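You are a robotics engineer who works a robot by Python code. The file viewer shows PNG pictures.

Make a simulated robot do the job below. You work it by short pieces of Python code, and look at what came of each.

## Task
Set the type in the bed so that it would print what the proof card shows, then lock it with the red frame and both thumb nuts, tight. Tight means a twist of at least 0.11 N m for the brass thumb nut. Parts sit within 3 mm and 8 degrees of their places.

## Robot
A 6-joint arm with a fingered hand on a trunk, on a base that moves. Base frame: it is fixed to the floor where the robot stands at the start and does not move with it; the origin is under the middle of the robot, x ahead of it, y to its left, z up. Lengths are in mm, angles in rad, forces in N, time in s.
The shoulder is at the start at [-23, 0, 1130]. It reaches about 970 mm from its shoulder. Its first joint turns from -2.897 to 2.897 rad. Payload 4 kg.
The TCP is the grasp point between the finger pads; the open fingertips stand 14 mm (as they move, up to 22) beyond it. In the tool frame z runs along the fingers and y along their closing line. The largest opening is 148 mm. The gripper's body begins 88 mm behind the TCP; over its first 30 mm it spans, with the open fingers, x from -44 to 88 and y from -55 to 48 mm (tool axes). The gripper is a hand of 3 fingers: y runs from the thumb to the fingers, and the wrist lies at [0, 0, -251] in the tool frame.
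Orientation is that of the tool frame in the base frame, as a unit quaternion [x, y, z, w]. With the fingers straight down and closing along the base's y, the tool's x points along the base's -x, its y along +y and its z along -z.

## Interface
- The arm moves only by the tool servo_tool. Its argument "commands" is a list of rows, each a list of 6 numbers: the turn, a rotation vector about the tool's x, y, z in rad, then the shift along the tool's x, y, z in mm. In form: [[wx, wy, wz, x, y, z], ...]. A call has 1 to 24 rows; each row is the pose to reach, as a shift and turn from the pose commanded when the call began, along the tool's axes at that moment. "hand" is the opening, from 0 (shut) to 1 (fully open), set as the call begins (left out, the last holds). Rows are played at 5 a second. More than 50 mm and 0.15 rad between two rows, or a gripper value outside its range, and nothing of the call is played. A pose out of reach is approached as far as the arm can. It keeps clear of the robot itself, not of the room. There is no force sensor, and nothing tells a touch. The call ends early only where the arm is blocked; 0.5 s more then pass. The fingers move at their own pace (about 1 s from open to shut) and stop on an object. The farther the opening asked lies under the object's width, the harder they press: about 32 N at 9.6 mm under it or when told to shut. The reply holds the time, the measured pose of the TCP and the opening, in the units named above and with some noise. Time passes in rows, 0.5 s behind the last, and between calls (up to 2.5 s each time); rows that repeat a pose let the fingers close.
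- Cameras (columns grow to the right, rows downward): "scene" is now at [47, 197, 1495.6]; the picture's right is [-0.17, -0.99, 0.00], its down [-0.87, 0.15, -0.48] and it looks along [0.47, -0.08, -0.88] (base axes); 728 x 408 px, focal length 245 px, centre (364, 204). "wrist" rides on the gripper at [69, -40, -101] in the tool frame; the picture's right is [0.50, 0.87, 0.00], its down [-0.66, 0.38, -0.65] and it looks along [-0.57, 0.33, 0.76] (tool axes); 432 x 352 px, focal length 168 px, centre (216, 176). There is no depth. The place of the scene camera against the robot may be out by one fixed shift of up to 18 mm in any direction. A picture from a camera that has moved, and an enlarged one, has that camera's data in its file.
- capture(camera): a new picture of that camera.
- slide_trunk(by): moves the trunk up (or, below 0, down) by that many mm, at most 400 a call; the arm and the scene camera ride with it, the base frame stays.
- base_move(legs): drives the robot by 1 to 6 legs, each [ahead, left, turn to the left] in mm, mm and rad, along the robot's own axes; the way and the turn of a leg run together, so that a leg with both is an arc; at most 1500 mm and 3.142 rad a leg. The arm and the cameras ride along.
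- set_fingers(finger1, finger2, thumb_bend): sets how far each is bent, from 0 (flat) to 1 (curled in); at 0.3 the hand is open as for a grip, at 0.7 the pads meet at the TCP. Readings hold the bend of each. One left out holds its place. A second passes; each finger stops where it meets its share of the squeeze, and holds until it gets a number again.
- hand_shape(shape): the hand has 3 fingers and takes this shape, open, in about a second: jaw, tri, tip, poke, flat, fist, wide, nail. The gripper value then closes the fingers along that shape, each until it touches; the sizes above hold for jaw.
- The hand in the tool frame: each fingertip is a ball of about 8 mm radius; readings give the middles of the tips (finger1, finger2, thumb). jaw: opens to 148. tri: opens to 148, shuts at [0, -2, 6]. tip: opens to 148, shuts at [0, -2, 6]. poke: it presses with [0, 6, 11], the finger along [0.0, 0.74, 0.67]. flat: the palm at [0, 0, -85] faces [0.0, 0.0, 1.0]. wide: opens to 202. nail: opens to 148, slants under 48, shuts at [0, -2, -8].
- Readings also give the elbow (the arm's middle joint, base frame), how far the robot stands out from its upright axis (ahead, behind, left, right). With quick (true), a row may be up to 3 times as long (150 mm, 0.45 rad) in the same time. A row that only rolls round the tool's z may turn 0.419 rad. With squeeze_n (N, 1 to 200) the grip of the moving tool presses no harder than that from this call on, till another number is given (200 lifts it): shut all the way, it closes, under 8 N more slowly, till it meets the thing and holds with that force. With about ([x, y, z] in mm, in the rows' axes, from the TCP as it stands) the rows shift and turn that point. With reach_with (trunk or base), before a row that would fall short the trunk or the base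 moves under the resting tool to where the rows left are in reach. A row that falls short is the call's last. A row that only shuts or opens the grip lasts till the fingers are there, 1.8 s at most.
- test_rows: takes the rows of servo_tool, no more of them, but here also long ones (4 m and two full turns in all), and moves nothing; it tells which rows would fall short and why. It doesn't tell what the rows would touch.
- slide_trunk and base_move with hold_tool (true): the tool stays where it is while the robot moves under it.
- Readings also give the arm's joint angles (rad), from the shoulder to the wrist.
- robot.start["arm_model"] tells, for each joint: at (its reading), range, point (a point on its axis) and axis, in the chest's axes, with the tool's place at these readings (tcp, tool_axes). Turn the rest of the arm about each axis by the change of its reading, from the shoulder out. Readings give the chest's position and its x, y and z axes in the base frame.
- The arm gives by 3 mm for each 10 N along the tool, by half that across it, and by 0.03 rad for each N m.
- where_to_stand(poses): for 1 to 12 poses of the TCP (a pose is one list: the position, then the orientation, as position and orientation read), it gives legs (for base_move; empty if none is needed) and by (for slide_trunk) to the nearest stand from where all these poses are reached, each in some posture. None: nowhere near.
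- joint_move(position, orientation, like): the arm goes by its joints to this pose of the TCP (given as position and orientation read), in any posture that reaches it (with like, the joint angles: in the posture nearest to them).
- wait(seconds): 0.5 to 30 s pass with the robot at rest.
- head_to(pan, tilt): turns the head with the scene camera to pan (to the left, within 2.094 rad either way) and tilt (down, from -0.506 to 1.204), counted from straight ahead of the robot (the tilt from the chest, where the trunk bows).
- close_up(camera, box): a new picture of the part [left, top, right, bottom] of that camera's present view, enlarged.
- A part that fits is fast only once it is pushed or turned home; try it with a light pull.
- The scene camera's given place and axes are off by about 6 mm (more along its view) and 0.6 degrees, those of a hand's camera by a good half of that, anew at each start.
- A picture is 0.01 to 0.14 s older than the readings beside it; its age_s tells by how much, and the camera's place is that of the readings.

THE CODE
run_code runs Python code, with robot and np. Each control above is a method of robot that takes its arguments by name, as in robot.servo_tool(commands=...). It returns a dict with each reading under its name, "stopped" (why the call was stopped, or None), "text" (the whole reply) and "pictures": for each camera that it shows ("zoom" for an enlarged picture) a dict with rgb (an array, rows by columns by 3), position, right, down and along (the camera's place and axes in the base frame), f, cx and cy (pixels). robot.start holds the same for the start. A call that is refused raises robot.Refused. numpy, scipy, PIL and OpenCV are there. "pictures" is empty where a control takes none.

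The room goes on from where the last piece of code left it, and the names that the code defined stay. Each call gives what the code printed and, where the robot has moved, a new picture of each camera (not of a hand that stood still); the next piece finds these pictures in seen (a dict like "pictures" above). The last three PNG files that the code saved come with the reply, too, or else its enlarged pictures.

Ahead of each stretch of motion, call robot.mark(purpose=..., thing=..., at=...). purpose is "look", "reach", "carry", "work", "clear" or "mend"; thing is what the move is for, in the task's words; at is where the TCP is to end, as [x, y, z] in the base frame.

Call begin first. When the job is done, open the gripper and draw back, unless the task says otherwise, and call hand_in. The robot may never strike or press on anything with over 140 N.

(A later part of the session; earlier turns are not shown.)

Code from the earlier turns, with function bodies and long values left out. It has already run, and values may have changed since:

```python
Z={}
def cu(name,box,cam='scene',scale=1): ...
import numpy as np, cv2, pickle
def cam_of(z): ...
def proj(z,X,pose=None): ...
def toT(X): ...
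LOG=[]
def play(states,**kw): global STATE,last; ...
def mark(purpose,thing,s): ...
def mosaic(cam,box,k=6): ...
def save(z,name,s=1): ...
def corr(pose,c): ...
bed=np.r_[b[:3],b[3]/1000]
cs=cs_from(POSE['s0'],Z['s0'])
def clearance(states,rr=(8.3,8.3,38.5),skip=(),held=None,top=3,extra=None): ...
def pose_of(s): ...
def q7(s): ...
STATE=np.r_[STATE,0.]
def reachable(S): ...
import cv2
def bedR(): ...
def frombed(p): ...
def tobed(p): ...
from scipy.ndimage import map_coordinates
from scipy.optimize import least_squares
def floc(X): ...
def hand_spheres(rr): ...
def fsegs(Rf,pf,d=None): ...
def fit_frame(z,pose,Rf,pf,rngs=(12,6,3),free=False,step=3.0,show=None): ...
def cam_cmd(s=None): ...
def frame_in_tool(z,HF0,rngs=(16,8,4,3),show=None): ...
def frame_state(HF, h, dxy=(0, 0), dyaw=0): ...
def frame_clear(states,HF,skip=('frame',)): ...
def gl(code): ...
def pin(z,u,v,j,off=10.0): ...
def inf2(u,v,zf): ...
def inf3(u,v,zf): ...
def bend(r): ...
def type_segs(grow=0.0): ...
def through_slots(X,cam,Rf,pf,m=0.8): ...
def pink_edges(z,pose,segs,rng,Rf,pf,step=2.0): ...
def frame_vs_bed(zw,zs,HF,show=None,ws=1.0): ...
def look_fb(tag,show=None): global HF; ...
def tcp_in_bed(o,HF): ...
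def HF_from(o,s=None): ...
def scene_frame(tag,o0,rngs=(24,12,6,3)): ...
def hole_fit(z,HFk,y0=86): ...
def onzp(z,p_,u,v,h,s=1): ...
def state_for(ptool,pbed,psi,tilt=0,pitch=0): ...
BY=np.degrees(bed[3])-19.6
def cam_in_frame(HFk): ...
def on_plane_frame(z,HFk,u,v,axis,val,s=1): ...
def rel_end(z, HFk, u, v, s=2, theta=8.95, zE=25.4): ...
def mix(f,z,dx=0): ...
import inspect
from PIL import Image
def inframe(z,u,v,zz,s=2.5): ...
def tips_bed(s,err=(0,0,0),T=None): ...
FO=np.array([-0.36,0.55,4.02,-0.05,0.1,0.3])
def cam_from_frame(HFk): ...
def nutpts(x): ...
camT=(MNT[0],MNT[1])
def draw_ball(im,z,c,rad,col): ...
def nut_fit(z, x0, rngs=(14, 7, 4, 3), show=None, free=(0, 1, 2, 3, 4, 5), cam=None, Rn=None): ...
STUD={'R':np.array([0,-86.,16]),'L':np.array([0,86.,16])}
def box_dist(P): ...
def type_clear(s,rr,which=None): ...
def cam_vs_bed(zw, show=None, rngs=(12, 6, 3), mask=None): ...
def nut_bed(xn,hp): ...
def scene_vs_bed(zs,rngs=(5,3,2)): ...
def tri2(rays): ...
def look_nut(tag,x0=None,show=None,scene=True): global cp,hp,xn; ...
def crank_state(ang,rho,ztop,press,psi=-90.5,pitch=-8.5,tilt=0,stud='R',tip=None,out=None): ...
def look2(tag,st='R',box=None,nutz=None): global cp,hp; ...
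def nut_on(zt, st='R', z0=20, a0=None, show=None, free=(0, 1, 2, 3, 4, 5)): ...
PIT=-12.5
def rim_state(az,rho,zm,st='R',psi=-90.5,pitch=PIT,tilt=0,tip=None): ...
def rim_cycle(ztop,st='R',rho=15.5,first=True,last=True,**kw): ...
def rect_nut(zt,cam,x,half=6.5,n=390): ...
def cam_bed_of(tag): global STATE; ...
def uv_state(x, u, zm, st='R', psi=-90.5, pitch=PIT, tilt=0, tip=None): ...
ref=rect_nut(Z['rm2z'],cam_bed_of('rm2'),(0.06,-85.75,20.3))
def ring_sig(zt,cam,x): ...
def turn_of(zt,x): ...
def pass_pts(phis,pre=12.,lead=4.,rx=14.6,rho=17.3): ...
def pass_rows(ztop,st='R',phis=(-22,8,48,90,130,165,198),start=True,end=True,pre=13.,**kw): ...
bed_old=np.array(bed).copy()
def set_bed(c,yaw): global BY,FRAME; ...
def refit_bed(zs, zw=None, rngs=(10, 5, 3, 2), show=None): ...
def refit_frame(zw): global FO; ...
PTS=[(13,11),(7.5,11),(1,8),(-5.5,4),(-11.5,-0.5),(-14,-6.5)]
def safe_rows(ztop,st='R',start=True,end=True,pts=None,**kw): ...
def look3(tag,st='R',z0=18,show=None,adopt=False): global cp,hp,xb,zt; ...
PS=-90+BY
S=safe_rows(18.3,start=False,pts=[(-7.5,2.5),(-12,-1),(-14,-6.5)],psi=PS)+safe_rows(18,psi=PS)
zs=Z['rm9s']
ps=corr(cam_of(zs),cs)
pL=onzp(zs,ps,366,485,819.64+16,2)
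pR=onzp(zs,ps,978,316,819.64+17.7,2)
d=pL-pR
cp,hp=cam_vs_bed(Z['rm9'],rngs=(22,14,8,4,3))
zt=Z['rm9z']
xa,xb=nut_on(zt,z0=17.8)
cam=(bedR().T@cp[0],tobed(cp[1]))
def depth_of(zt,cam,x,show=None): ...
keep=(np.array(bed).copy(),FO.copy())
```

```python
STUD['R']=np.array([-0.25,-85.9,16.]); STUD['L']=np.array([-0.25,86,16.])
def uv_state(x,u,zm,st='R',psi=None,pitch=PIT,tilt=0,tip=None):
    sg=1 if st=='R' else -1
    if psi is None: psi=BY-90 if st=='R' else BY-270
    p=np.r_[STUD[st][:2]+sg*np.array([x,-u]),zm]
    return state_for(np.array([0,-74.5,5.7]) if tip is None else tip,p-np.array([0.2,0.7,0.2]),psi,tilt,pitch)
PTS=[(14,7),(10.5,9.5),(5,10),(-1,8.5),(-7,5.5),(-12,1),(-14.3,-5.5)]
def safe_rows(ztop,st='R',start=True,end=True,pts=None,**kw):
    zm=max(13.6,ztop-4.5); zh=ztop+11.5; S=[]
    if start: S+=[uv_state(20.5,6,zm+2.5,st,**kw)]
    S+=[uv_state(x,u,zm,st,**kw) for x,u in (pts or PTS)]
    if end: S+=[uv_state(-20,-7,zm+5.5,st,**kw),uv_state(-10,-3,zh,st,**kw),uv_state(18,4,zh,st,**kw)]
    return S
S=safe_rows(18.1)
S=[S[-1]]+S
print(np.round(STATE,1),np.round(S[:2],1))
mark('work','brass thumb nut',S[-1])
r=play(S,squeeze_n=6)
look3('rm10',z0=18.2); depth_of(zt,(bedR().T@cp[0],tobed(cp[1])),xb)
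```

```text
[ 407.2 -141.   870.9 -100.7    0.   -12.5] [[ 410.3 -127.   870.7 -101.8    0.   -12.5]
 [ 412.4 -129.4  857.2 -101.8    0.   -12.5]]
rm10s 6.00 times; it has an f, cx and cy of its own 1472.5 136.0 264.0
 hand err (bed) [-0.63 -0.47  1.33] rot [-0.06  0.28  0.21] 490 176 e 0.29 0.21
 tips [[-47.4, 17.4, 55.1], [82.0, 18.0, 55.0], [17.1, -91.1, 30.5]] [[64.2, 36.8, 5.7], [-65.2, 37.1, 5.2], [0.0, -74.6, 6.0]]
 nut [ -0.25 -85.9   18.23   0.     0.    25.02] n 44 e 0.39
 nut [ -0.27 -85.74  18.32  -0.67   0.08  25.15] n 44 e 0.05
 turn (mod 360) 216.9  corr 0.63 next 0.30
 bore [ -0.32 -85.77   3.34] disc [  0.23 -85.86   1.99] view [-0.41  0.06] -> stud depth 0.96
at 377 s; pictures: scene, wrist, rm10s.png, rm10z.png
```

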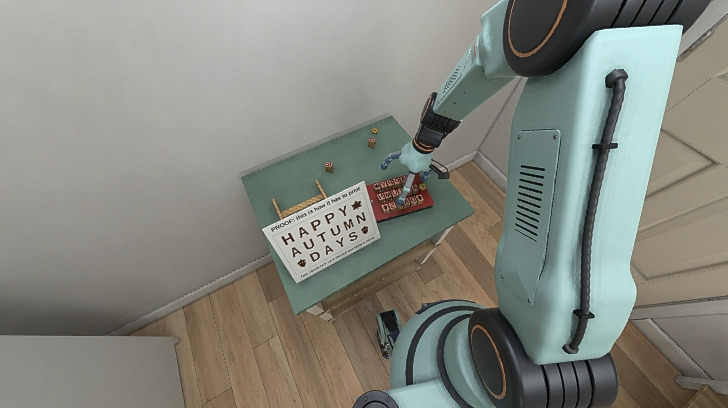

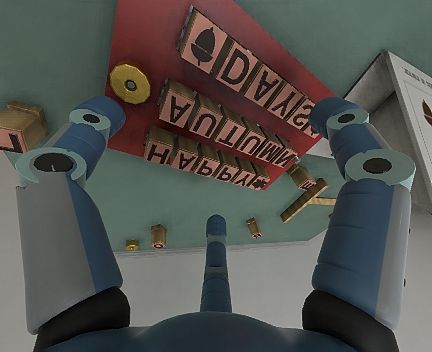

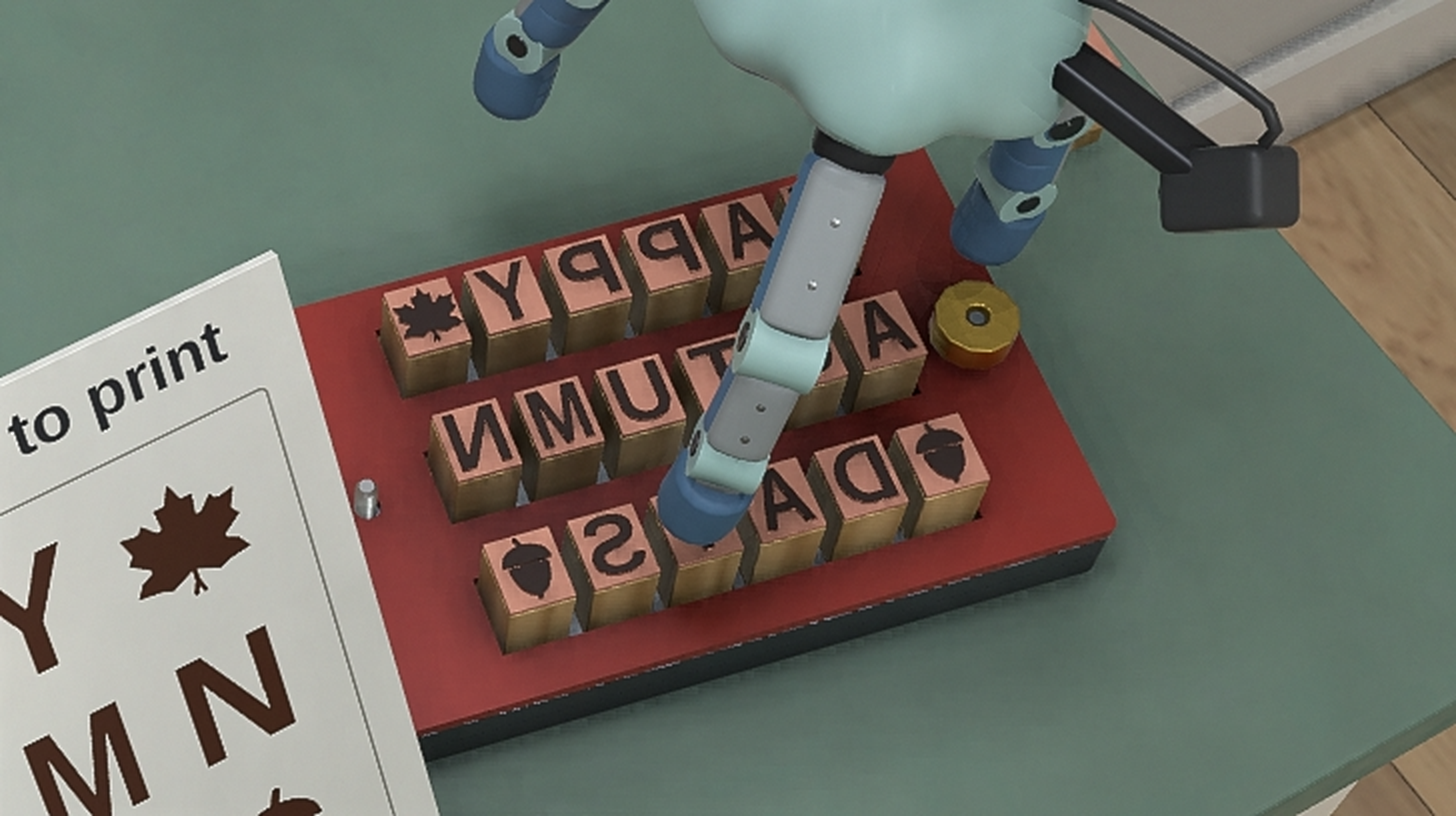

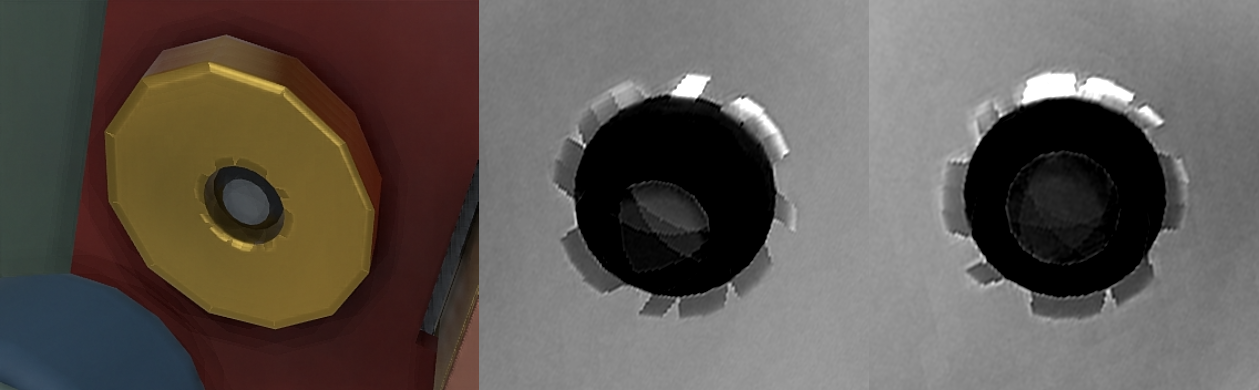

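```python
def step_pass(tag,n=1,ztop=17.6,st='R',pts=None,z0=None):
    S=[]
    for k in range(n): S+=safe_rows(ztop-0.5*k,st,pts=pts)
    mark('work','brass thumb nut',S[-1])
    r=play(S)
    look3(tag,st,z0=z0 or ztop); return depth_of(zt,(bedR().T@cp[0],tobed(cp[1])),xb)
step_pass('rm11',1,17.6)
```

```text
rm11s 6.00 times; it has an f, cx and cy of its own 1472.5 136.0 264.0
 hand err (bed) [-1.06  1.84  0.31] rot [-0.06  0.29  0.21] 488 178 e 0.31 0.20
 tips [[-47.8, 19.7, 53.6], [81.6, 20.3, 53.5], [16.5, -88.0, 28.9]] [[64.2, 36.8, 5.7], [-65.2, 37.1, 5.2], [0.1, -73.8, 6.3]]
 nut [ -0.25 -85.9   17.75   0.     0.     6.56] n 44 e 0.76
 nut [ -0.29 -85.75  17.89  -0.13   0.12   7.15] n 51 e 0.09
 turn (mod 360) 354.9  corr 0.90 next 0.27
 bore [ -0.33 -85.76   3.34] disc [  0.21 -85.86   1.99] view [-0.42  0.08] -> stud depth 0.59
at 379 s; pictures: scene, wrist, rm11s.png, rm11z.png
```

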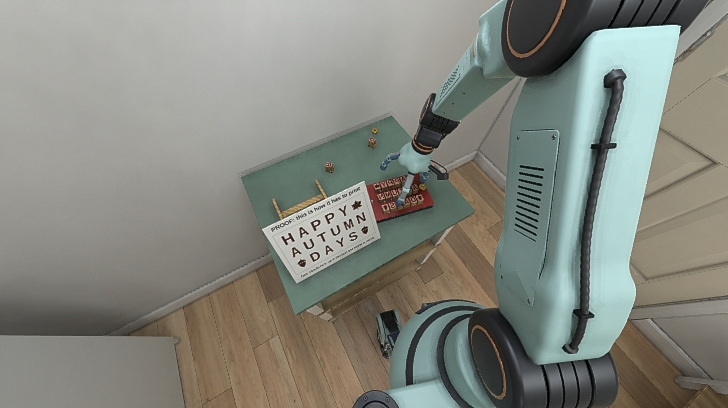

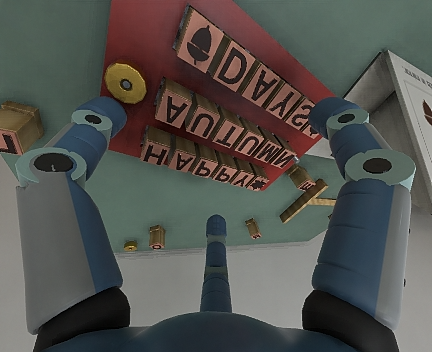

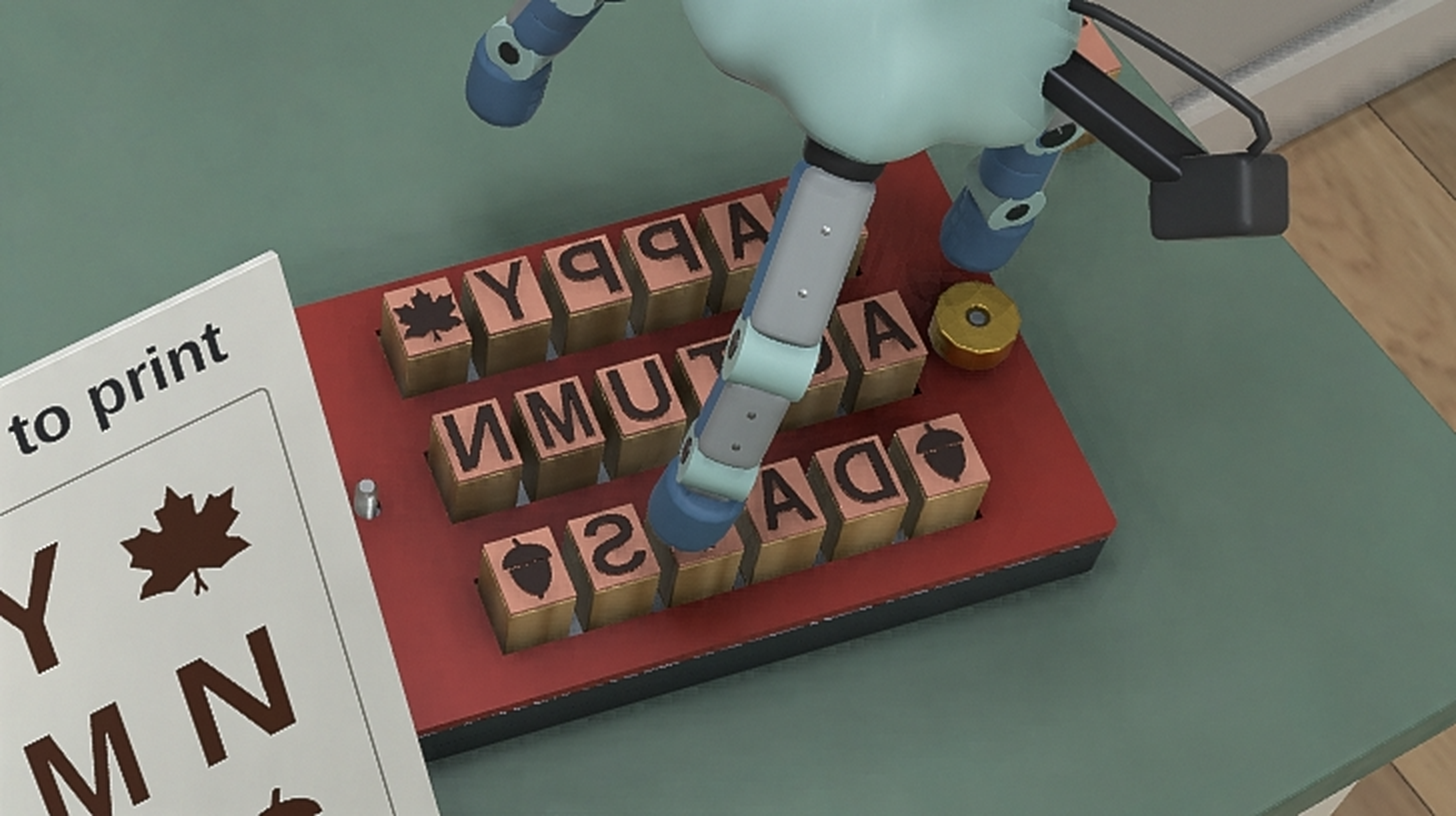

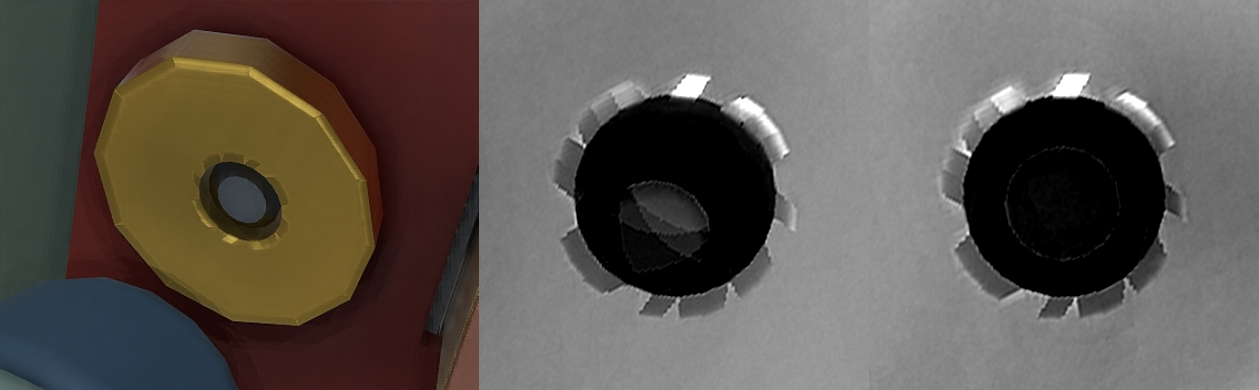

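```python
PTS=[(14,8),(10.5,10.5),(5,10.5),(-1,8.5),(-7,5.5),(-12,1),(-14.3,-5.5)]
step_pass('rm12',1,17.3)
```

```text
rm12s 6.00 times; it has an f, cx and cy of its own 1472.5 136.0 264.0
 hand err (bed) [ 0.31 -1.3   0.15] rot [-0.06  0.29  0.22] 482 179 e 0.28 0.21
 tips [[-46.5, 16.5, 53.1], [82.9, 17.2, 53.0], [17.4, -92.2, 28.9]] [[64.2, 36.8, 5.7], [-65.2, 37.1, 5.2], [0.6, -74.8, 5.6]]
 nut [ -0.25 -85.9   17.44   0.     0.    21.11] n 44 e 0.40
 nut [ -0.28 -85.75  17.55  -0.43   0.15  21.36] n 43 e 0.07
 turn (mod 360) 130.7  corr 0.54 next 0.47
 bore [ -0.32 -85.79   3.34] disc [  0.22 -85.85   1.99] view [-0.4   0.06] -> stud depth 0.22
at 382 s; pictures: scene, wrist, rm12s.png, rm12z.png
```

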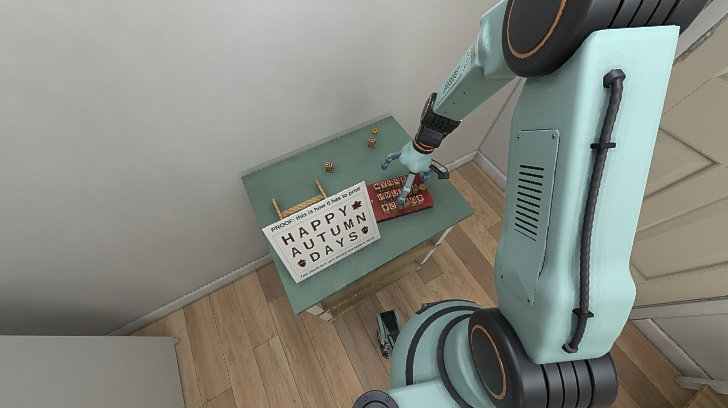

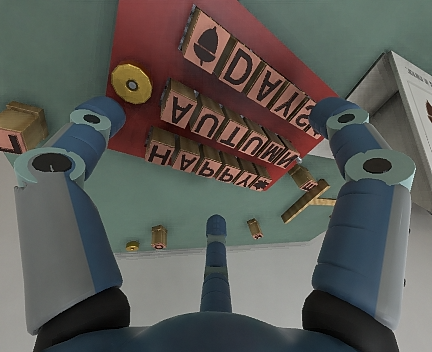

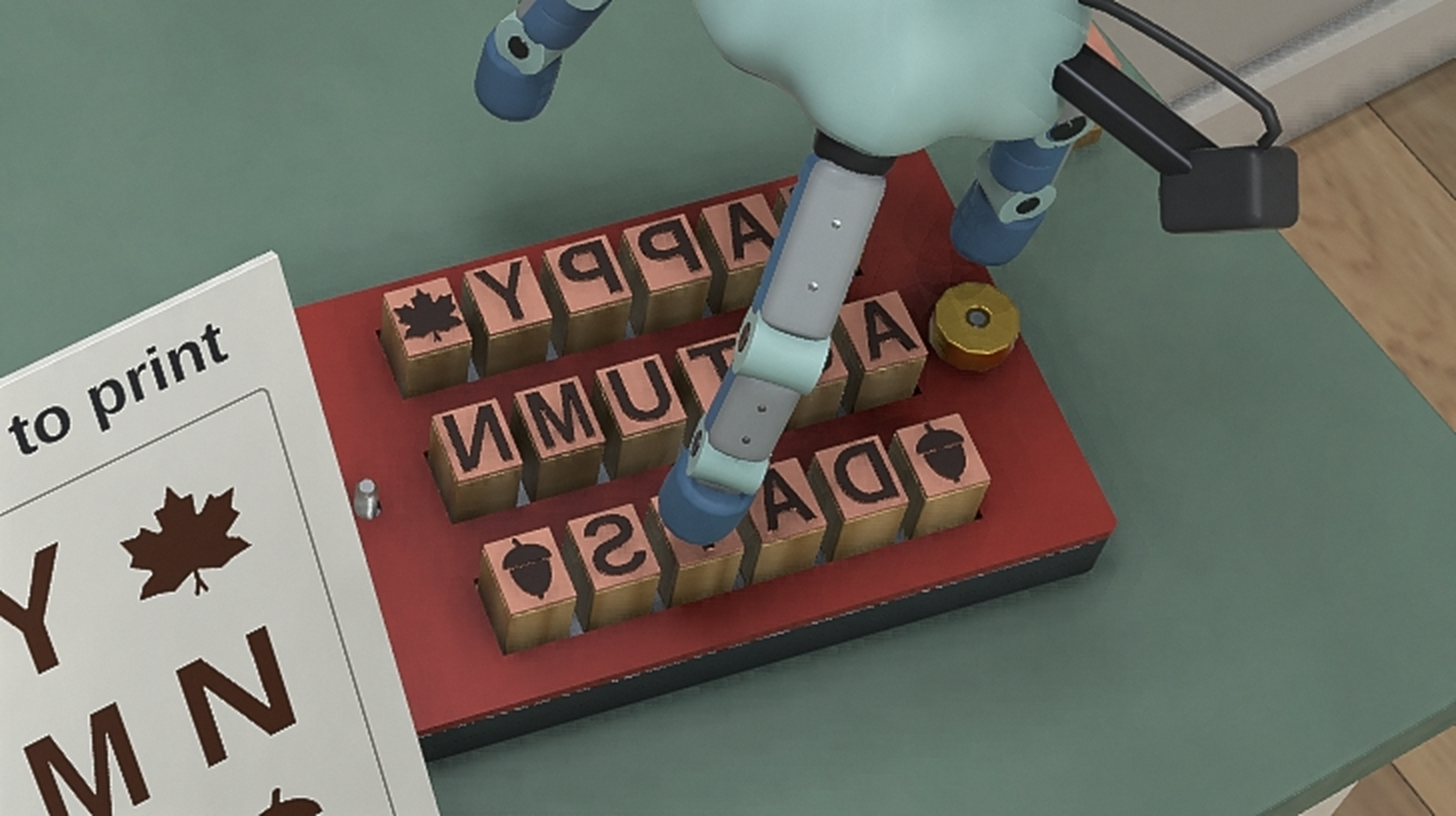

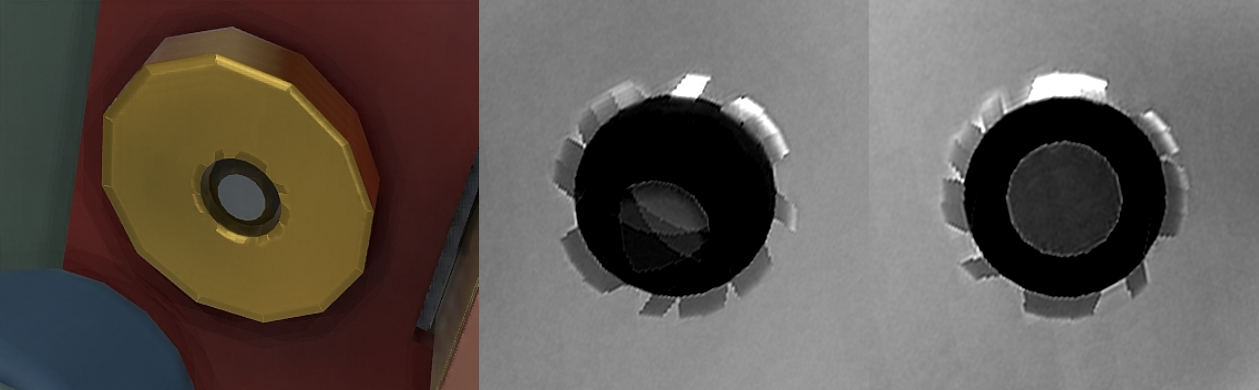

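```python
def short_rows(ztop,st='R',**kw):
    zm=max(13.6,ztop-4.5); zh=ztop+11.5
    P=[(5,21,zm+2),(1.5,10,zm),(-5,6.5,zm),(-11,2,zm),(-14.3,-5.5,zm),(-20,-7,zm+5.5),(-10,-1,zh),(13,13,zh)]
    return [uv_state(x,u,z_,st,**kw) for x,u,z_ in P]
def short_pass(tag,ztop,st='R',pre=(),n=1):
    S=list(pre)
    for k in range(n): S+=short_rows(ztop,st)
    mark('work','brass thumb nut',S[-1]); play(S)
    look3(tag,st,z0=ztop+0.3); return depth_of(zt,(bedR().T@cp[0],tobed(cp[1])),xb)
short_pass('rm13',17,pre=[uv_state(13,16,26)])
```

```text
rm13s 6.00 times; it has an f, cx and cy of its own 1472.5 136.0 264.0
 hand err (bed) [-0.57 -1.47 -0.62] rot [0.   0.27 0.2 ] 474 206 e 0.27 0.16
 tips [[-52.3, 7.4, 52.1], [77.1, 8.0, 52.0], [12.8, -100.2, 28.2]] [[64.2, 36.8, 5.7], [-65.2, 37.1, 5.2], [-0.7, -73.5, 5.4]]
 nut [ -0.25 -85.9   17.15   0.     0.    27.79] n 50 e 0.20
 nut [ -0.34 -85.85  17.32  -0.08   0.02  27.91] n 49 e 0.07
 turn (mod 360) 214.1  corr 0.57 next 0.31
 bore [ -0.37 -85.86   3.34] disc [  0.24 -85.84   1.99] view [-0.46 -0.02] -> stud depth 0.01
at 384 s; pictures: scene, wrist, rm13s.png, rm13z.png
```

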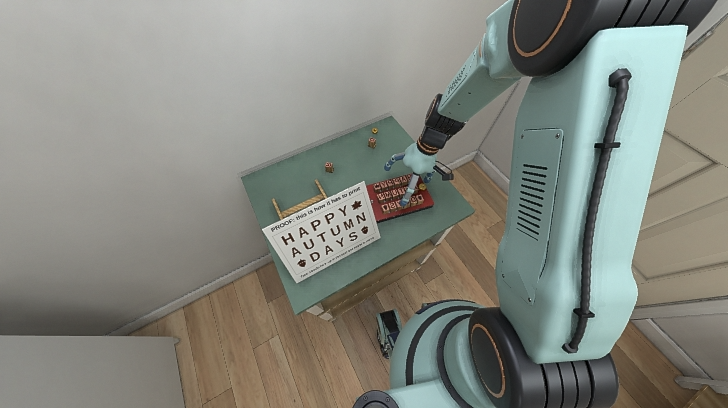

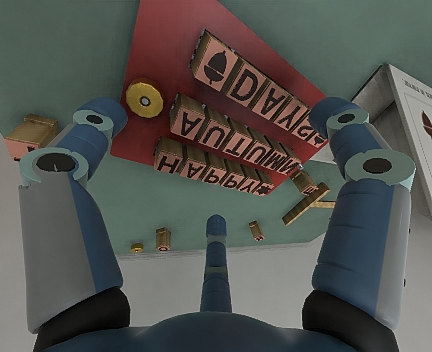

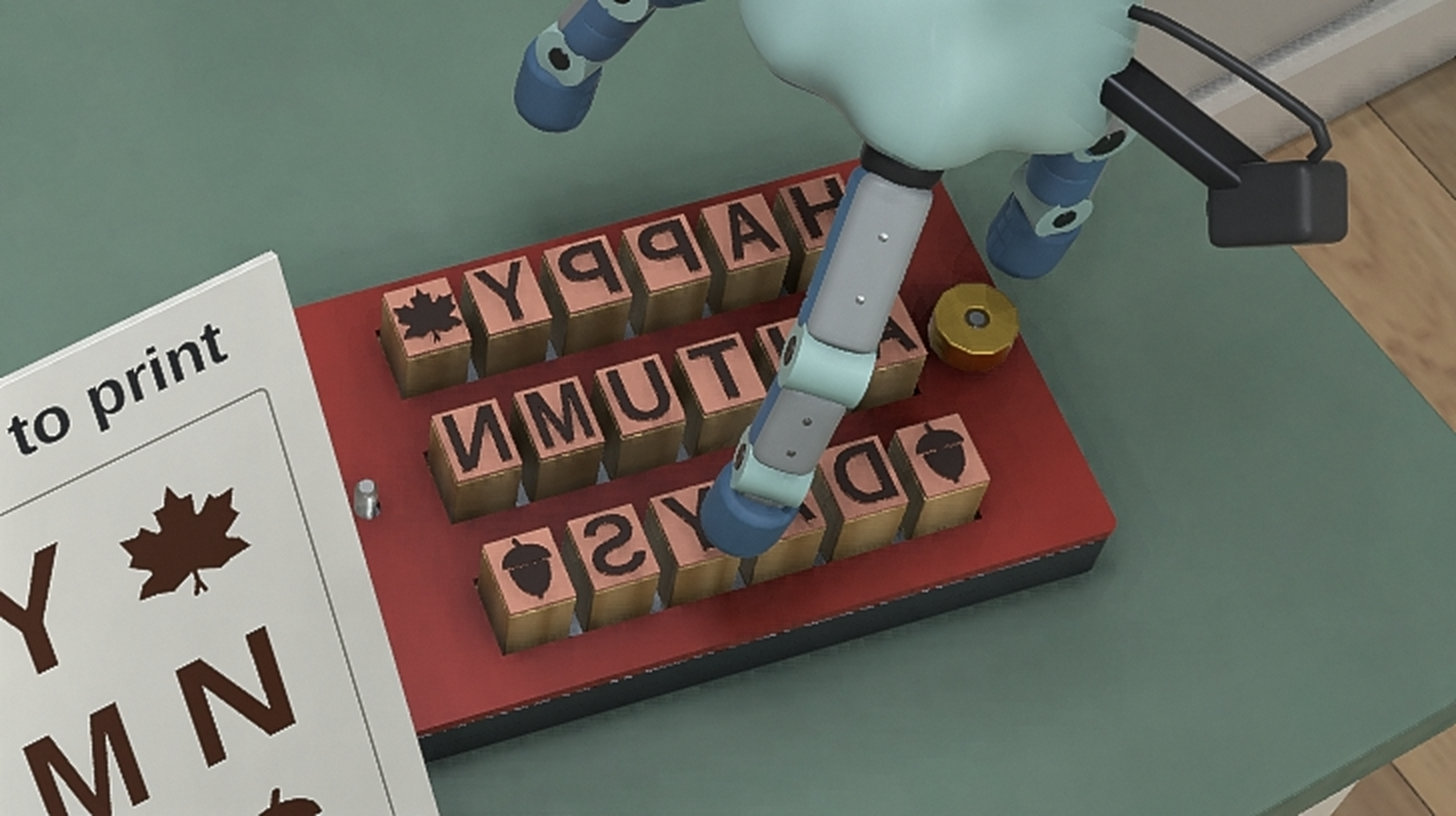

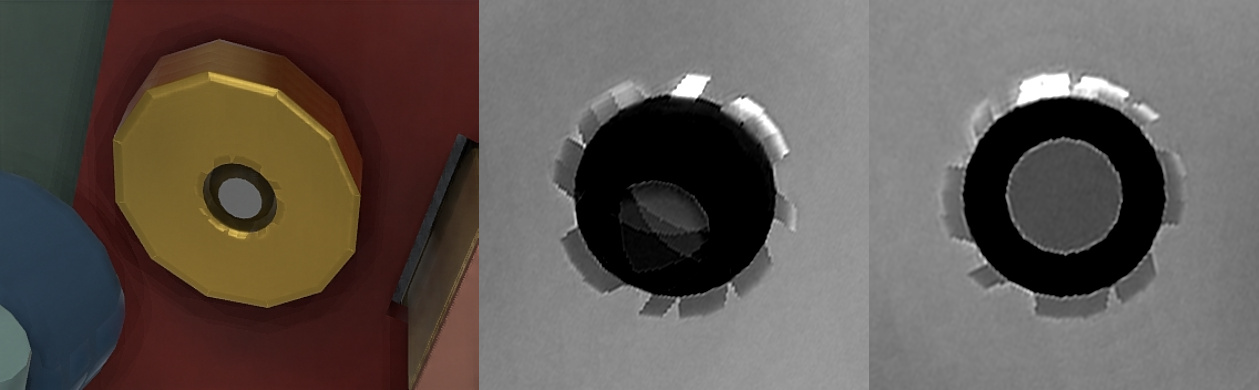

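```python
short_pass('rm14',16.8)
```

```text
rm14s 6.00 times; it has an f, cx and cy of its own 1472.5 136.0 264.0
 hand err (bed) [-1.42 -0.68 -0.61] rot [0.01 0.28 0.16] 478 205 e 0.27 0.18
 tips [[-53.2, 8.2, 51.9], [76.2, 8.7, 51.8], [11.2, -100.6, 27.3]] [[64.2, 36.8, 5.7], [-65.2, 37.1, 5.2], [0.0, -74.9, 5.8]]
 nut [ -0.25 -85.9   17.07   0.     0.    23.57] n 54 e 0.18
 nut [ -0.31 -85.86  17.2   -0.07   0.1   23.62] n 54 e 0.07
 turn (mod 360) 278.4  corr 0.56 next 0.51
 bore [ -0.34 -85.86   3.34] disc [  0.25 -85.84   1.99] view [-0.47 -0.01] -> stud depth -0.08
at 386 s; pictures: scene, wrist, rm14s.png, rm14z.png
```

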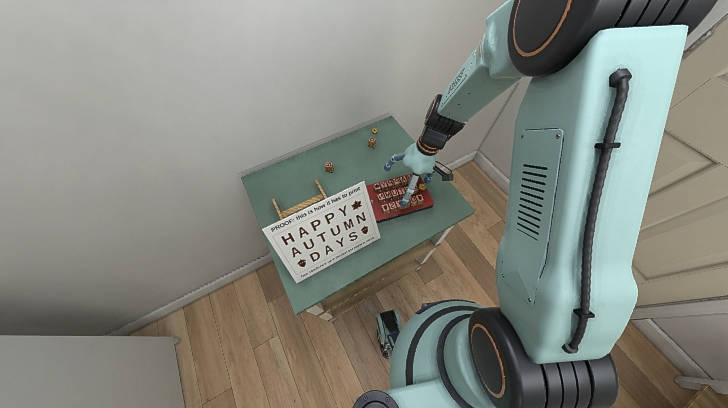

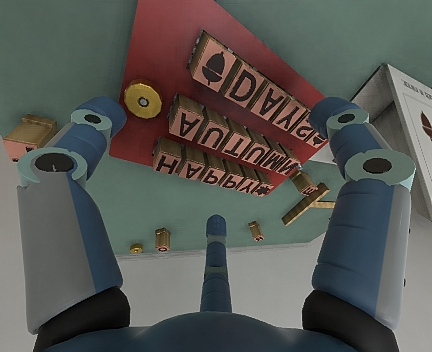

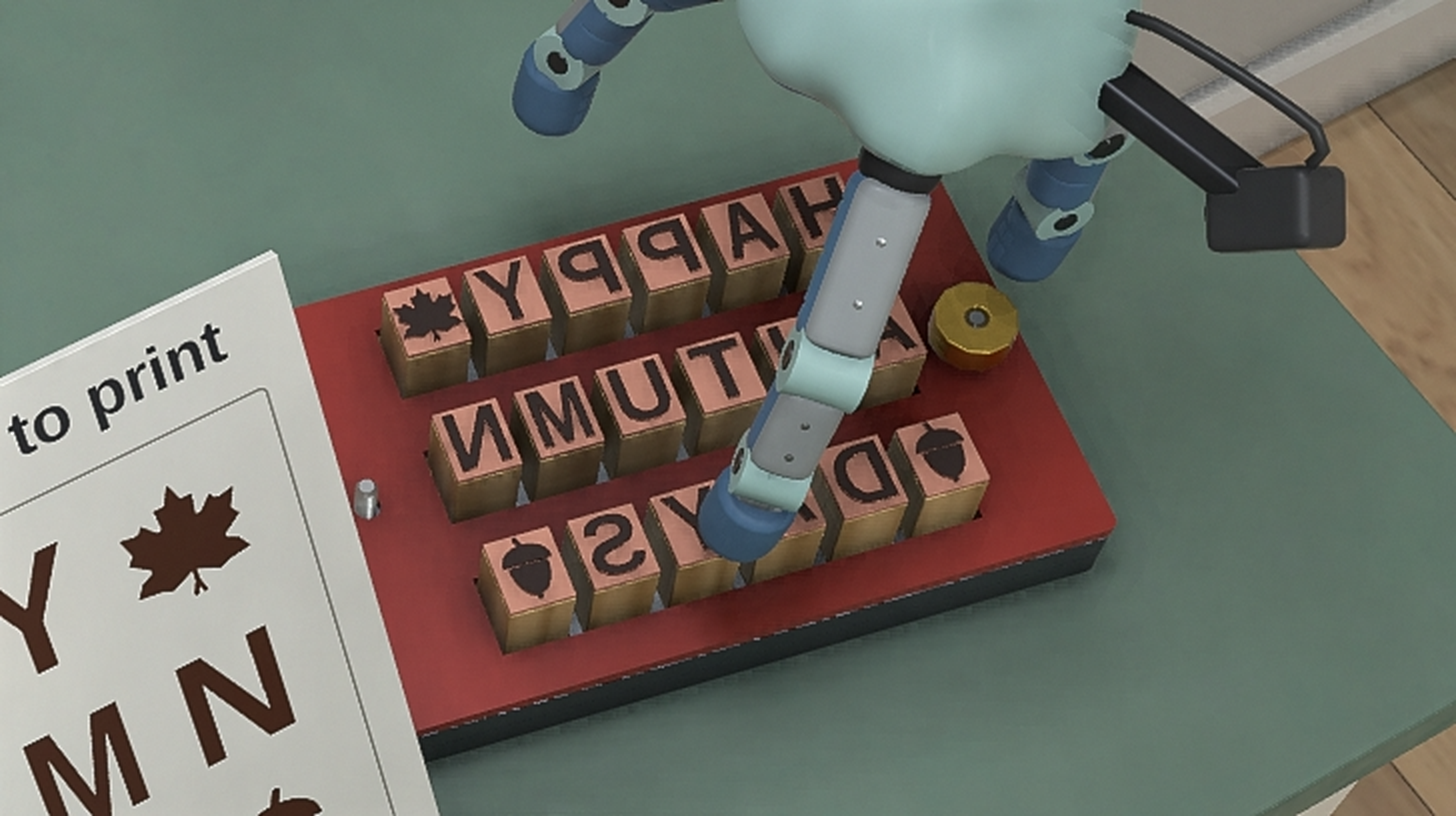

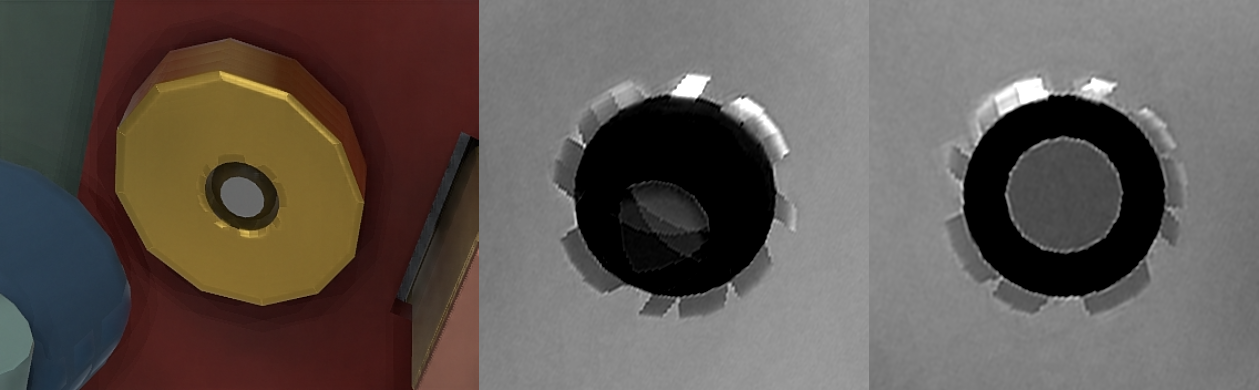

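```python
seen_=set()
for s,l in LOG:
    t=l.get('fingertips')
    if t is None: continue
    key=(l.get('shape'),tuple(np.round(l['bend'],1)))
    if key in seen_: continue
    seen_.add(key)
    print(round(l['clock']),l.get('shape'),l['bend'],[(round(float(np.hypot(a[0],a[1])),1),a[2]) for a in t],l['finger_gap'])
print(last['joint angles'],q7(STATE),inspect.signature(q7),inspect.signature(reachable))
```

```text
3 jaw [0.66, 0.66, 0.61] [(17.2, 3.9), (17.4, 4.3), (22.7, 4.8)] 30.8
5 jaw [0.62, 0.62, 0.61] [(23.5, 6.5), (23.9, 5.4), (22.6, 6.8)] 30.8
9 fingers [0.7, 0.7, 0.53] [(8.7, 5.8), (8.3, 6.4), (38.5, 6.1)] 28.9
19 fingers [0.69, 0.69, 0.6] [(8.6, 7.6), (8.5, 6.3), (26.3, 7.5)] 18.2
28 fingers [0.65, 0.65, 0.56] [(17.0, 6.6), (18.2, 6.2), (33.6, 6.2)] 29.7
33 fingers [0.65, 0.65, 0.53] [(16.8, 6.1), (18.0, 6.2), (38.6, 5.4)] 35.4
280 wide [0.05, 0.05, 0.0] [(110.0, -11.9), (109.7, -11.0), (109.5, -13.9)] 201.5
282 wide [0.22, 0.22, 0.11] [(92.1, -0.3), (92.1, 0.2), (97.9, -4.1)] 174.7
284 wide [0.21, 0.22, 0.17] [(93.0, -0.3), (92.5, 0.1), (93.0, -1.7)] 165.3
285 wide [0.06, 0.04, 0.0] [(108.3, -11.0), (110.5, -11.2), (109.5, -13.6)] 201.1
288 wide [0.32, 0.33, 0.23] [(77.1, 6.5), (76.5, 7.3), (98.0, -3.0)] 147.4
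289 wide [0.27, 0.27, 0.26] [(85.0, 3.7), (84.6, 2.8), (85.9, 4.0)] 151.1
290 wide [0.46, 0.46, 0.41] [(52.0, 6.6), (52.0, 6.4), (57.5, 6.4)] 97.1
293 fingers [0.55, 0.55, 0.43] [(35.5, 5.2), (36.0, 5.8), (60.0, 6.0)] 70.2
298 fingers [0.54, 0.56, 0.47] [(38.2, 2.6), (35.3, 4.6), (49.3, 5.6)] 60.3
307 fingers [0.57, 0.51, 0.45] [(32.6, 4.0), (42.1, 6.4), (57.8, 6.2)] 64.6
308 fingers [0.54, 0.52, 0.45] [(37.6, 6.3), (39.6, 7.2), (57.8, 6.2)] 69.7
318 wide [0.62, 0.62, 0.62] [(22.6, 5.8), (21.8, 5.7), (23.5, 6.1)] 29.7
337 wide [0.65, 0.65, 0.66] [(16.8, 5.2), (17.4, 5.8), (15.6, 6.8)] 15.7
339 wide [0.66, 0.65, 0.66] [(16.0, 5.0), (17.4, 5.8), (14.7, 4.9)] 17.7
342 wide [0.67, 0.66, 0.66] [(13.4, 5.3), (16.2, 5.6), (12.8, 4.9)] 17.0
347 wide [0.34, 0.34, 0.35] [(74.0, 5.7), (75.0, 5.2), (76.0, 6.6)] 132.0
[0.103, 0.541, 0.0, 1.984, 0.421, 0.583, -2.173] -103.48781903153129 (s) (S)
at 386 s; pictures: none, as the robot has not moved
```

```python
PT2=np.array([-8.5,-4.9,5.8])
def pinch_state(a,zm=15.0,st='R',lean=3.,d=(0,0),pair='t2'):
    # a: turn from the middle position (+ anticlockwise)
    out=BY+(-90 if st=='R' else 90)
    if pair=='t2': psi,pt,ti,pi_=out-60,PT2,0.866*lean,-0.5*lean
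    if pair=='t1': psi,pt,ti,pi_=out+60,PT2*[-1,1,1],-0.866*lean,-0.5*lean
    if pair=='12': psi,pt,ti,pi_=out+180,np.array([0,9.8,5.8]),0,lean
    while psi>-30: psi-=360
    return state_for(pt,np.r_[STUD[st][:2]+d,zm]-[0,0.3,0.2],psi+a,ti,pi_)
s=pinch_state(0); print(np.round(s,1))
Rc,pc=pose_of(s); print('lean dir',np.round(-Rc[:,2]@bedR(),3))
print(np.round(tips_bed(s,T=[[95,55,-12],[-17,9.8,5.8],[0,-19.6,5.8]]),1))
for a in range(45,-50,-5):
    s=pinch_state(a); print(a,np.round(type_clear(s,(109,18.5,18.5))[0],1),np.round(type_clear(s,(109,27,27))[0],1),np.round(q7(s)))
```

```text
[ 381.1 -179.7  840.7 -161.8    2.6   -1.5]
lean dir [ 0.   -0.05  1.  ]
[[ -0.2  32.3  38.8]
 [ 16.7 -86.2  14.8]
 [-17.2 -86.2  14.8]]
45 [27.1 -2.5 22.8] [27.1 -4.9 31.1] -90.0
40 [20.3 -1.1 21.8] [20.3 -2.8 30. ] -85.0
35 [13.6  0.9 20.7] [13.6 -0.3 28.9] -80.0
30 [ 7.9  3.1 19.6] [ 7.9  2.3 27.6] -75.0
25 [ 5.4  4.5 18.4] [ 5.4  5.  26.1] -70.0
20 [ 5.4  6.  17.2] [ 5.4  7.7 24.1] -65.0
15 [ 5.4  7.4 15.9] [ 5.4  9.6 22.1] -60.0
10 [ 7.7  8.9 14.6] [ 7.7 11.6 20. ] -55.0
5 [ 5.4 10.3 13.3] [ 5.4 13.7 17.8] -50.0
0 [ 5.4 11.7 11.9] [ 5.4 15.8 15.7] -45.0
-5 [ 5.4 13.1 10.5] [ 5.4 17.9 13.6] -40.0
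-10 [ 8.  14.5  9.1] [ 8.  20.  11.5] -35.0
-15 [ 5.4 15.8  7.6] [ 5.4 22.1  9.5] -30.0
-20 [ 5.4 17.1  6.2] [ 5.4 24.2  7.5] -25.0
-25 [ 5.4 18.3  4.7] [ 5.4 26.1  5. ] -20.0
-30 [ 7.5 19.5  3.3] [ 7.5 27.5  2.4] -15.0
-35 [13.1 20.6  1.9] [13.1 28.7  0. ] -10.0
-40 [19.8 21.7  0.6] [19.8 30.  -2.1] -5.0
-45 [26.5 22.8 -0.7] [26.5 31.1 -3.7] 0.0
at 386 s; pictures: none, as the robot has not moved
```

```python
p0=pinch_state(32); ph=p0+[0,0,32,0,0,0]
S=[STATE+(ph-STATE)*f+[0,0,dz,0,0,0] for f,dz in ((0.15,3),(0.38,5),(0.62,4),(0.85,2),(1,0))]
print(np.round(S,1)); print(clearance(S,rr=(100,100,100),skip=('nutA',),top=3))
mark('reach','brass thumb nut',p0)
r=play(S,hand=1.0,squeeze_n=32)
def fingers(**kw):
    global last
    last=robot.set_fingers(**kw); LOG.append((STATE.copy(),{a:b for a,b in last.items() if a!='pictures'}))
    print(' fingers',last['bend'],[(round(float(np.hypot(a[0],a[1])),1),a[2]) for a in last['fingertips']],last['stopped']); return last
r=fingers(finger2=float(bend(27)),thumb_bend=float(bend(27)))
```

```text
[[ 399.4 -141.5  872.9 -106.     0.4  -10.8]
 [ 393.1 -152.   875.7 -112.4    1.    -8.3]
 [ 386.4 -162.9  875.5 -119.2    1.6   -5.7]
 [ 380.  -173.3  874.3 -125.6    2.2   -3.2]
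 [ 375.9 -180.1  872.7 -129.8    2.6   -1.5]]
[(25.6, 'H', 4, 7), (26.2, 'frame', 0, 14), (33.8, 'A3', 3, 7)]
 fingers [0.05, 0.5, 0.31] [(110.0, -12.1), (42.8, 11.5), (56.6, 13.9)] None
at 389 s; pictures: scene, wrist
```

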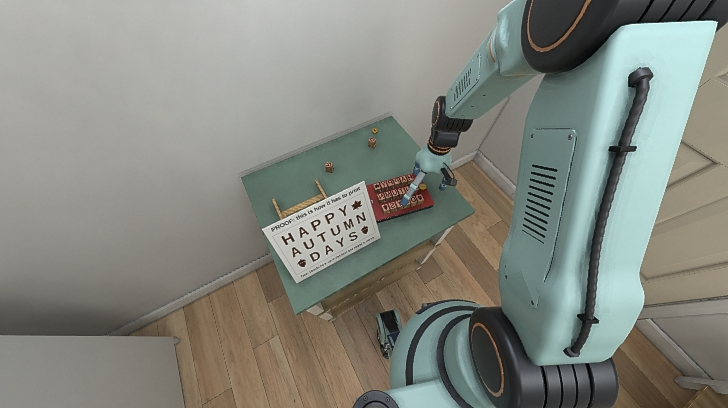

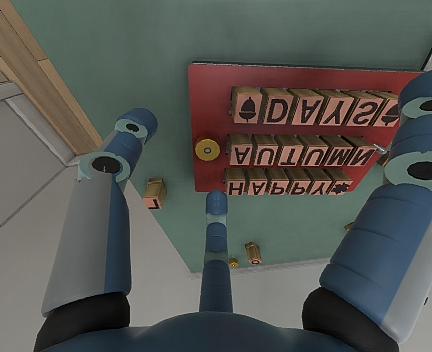

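```python
r=robot.capture(camera='wrist'); print({k:v for k,v in r.items() if k!='pictures'})
z=r['pictures']['wrist']; im=cv2.resize(z['rgb'],None,fx=3,fy=3,interpolation=cv2.INTER_CUBIC)
for rr_ in (27,42,57):
    for c in ([0,-rr_,6],[-0.866*rr_,0.5*rr_,6]):
        q=proj(z,np.array([c],float),camT)[0]*3; cv2.circle(im,(int(q[0]),int(q[1])),3,(0,255,0),-1)
Image.fromarray(im).save('w0.png')
```

```text
{'stopped': None, 'text': 'taken', 'taken': ''}
at 389 s; pictures: w0.png
```

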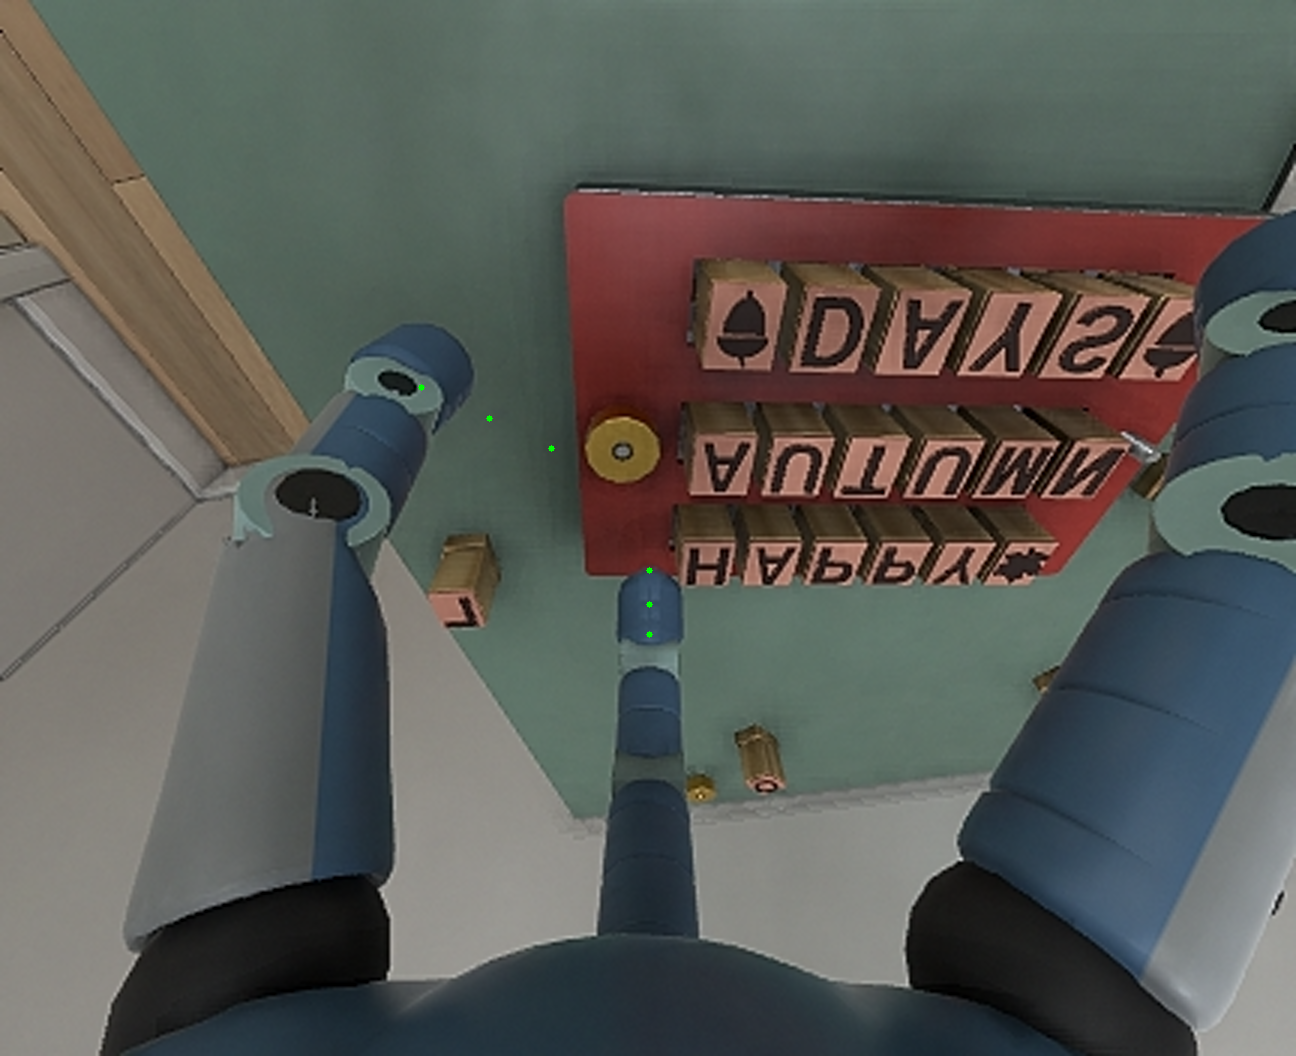

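```python
last=robot.wait(seconds=0.5)
print(last['bend'],[(round(float(np.hypot(a[0],a[1])),1),a[2]) for a in last['fingertips']],last['shape'])
```

```text
[0.05, 0.58, 0.37] [(110.0, -12.1), (29.2, 7.6), (42.4, 12.1)] fingers
at 389 s; pictures: scene, wrist
```

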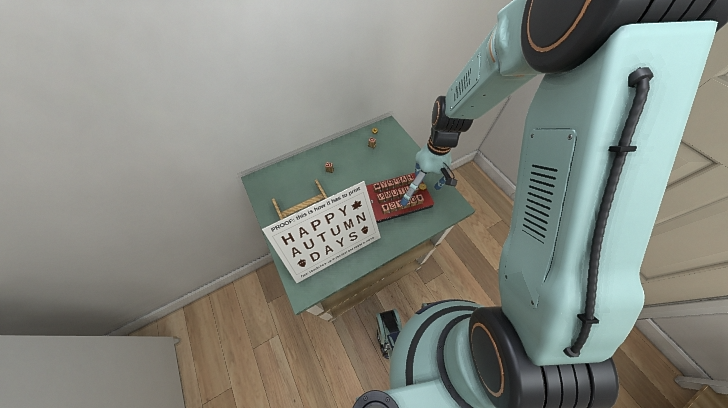

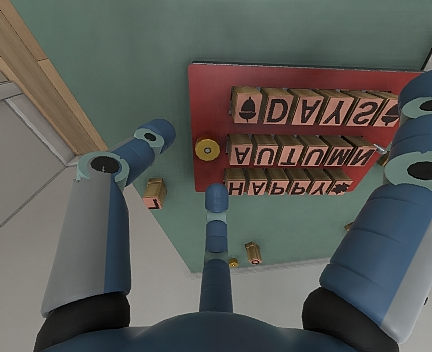

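```python
S=[p0+[0,0,dz,0,0,0] for dz in (27,19,11,5,1.5,0)]
r=play(S)
def look4(tag,st='R',z0=17.2,show=None):
    global zt,xb,cp,hp
    zs=cu(tag+'s',[362,160,442,228],'scene',2)
    zw=mosaic('wrist',[0,0,432,264],4); Z[tag]=zw; cp,hp=cam_vs_bed(zw,rngs=(22,14,8,4,3))
    c=proj(zw,frombed(np.r_[STUD[st][:2],17])[None],cp)[0]
    u=(c[0]-zw['cx'])/zw['f']*168+216; v=(c[1]-zw['cy'])/zw['f']*168+176
    zt=mosaic('wrist',[u-35,v-28,u+35,v+28],6); Z[tag+'z']=zt; save(zt,tag+'z',2)
    print(' tips',[np.round(tobed(hp[1]+hp[0]@np.array(t)),1).tolist() for t in last['fingertips']],[(round(float(np.hypot(a[0],a[1])),1),a[2]) for a in last['fingertips']])
    xa,xb=nut_on(zt,st,z0=z0,show=show); turn_of(zt,xb)
look4('pn0')
```

```text
pn0s 6.00 times; it has an f, cx and cy of its own 1472.5 136.0 264.0
 hand err (bed) [0.07 0.44 0.76] rot [0.09 0.1  0.09] 431 140 e 0.28 0.19
 tips [[-63.0, 14.9, 40.0], [22.8, -76.6, 15.8], [-18.8, -101.9, 15.5]] [(110.0, -12.1), (28.2, 5.3), (27.9, 5.6)]
 nut [ -0.25 -85.9   16.78   0.     0.    24.19] n 55 e 0.25
 nut [ -0.44 -85.85  17.02  -0.16   0.06  24.13] n 56 e 0.19
 turn (mod 360) 277.9  corr 0.37 next 0.31
at 391 s; pictures: scene, wrist, pn0s.png, pn0z.png
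```

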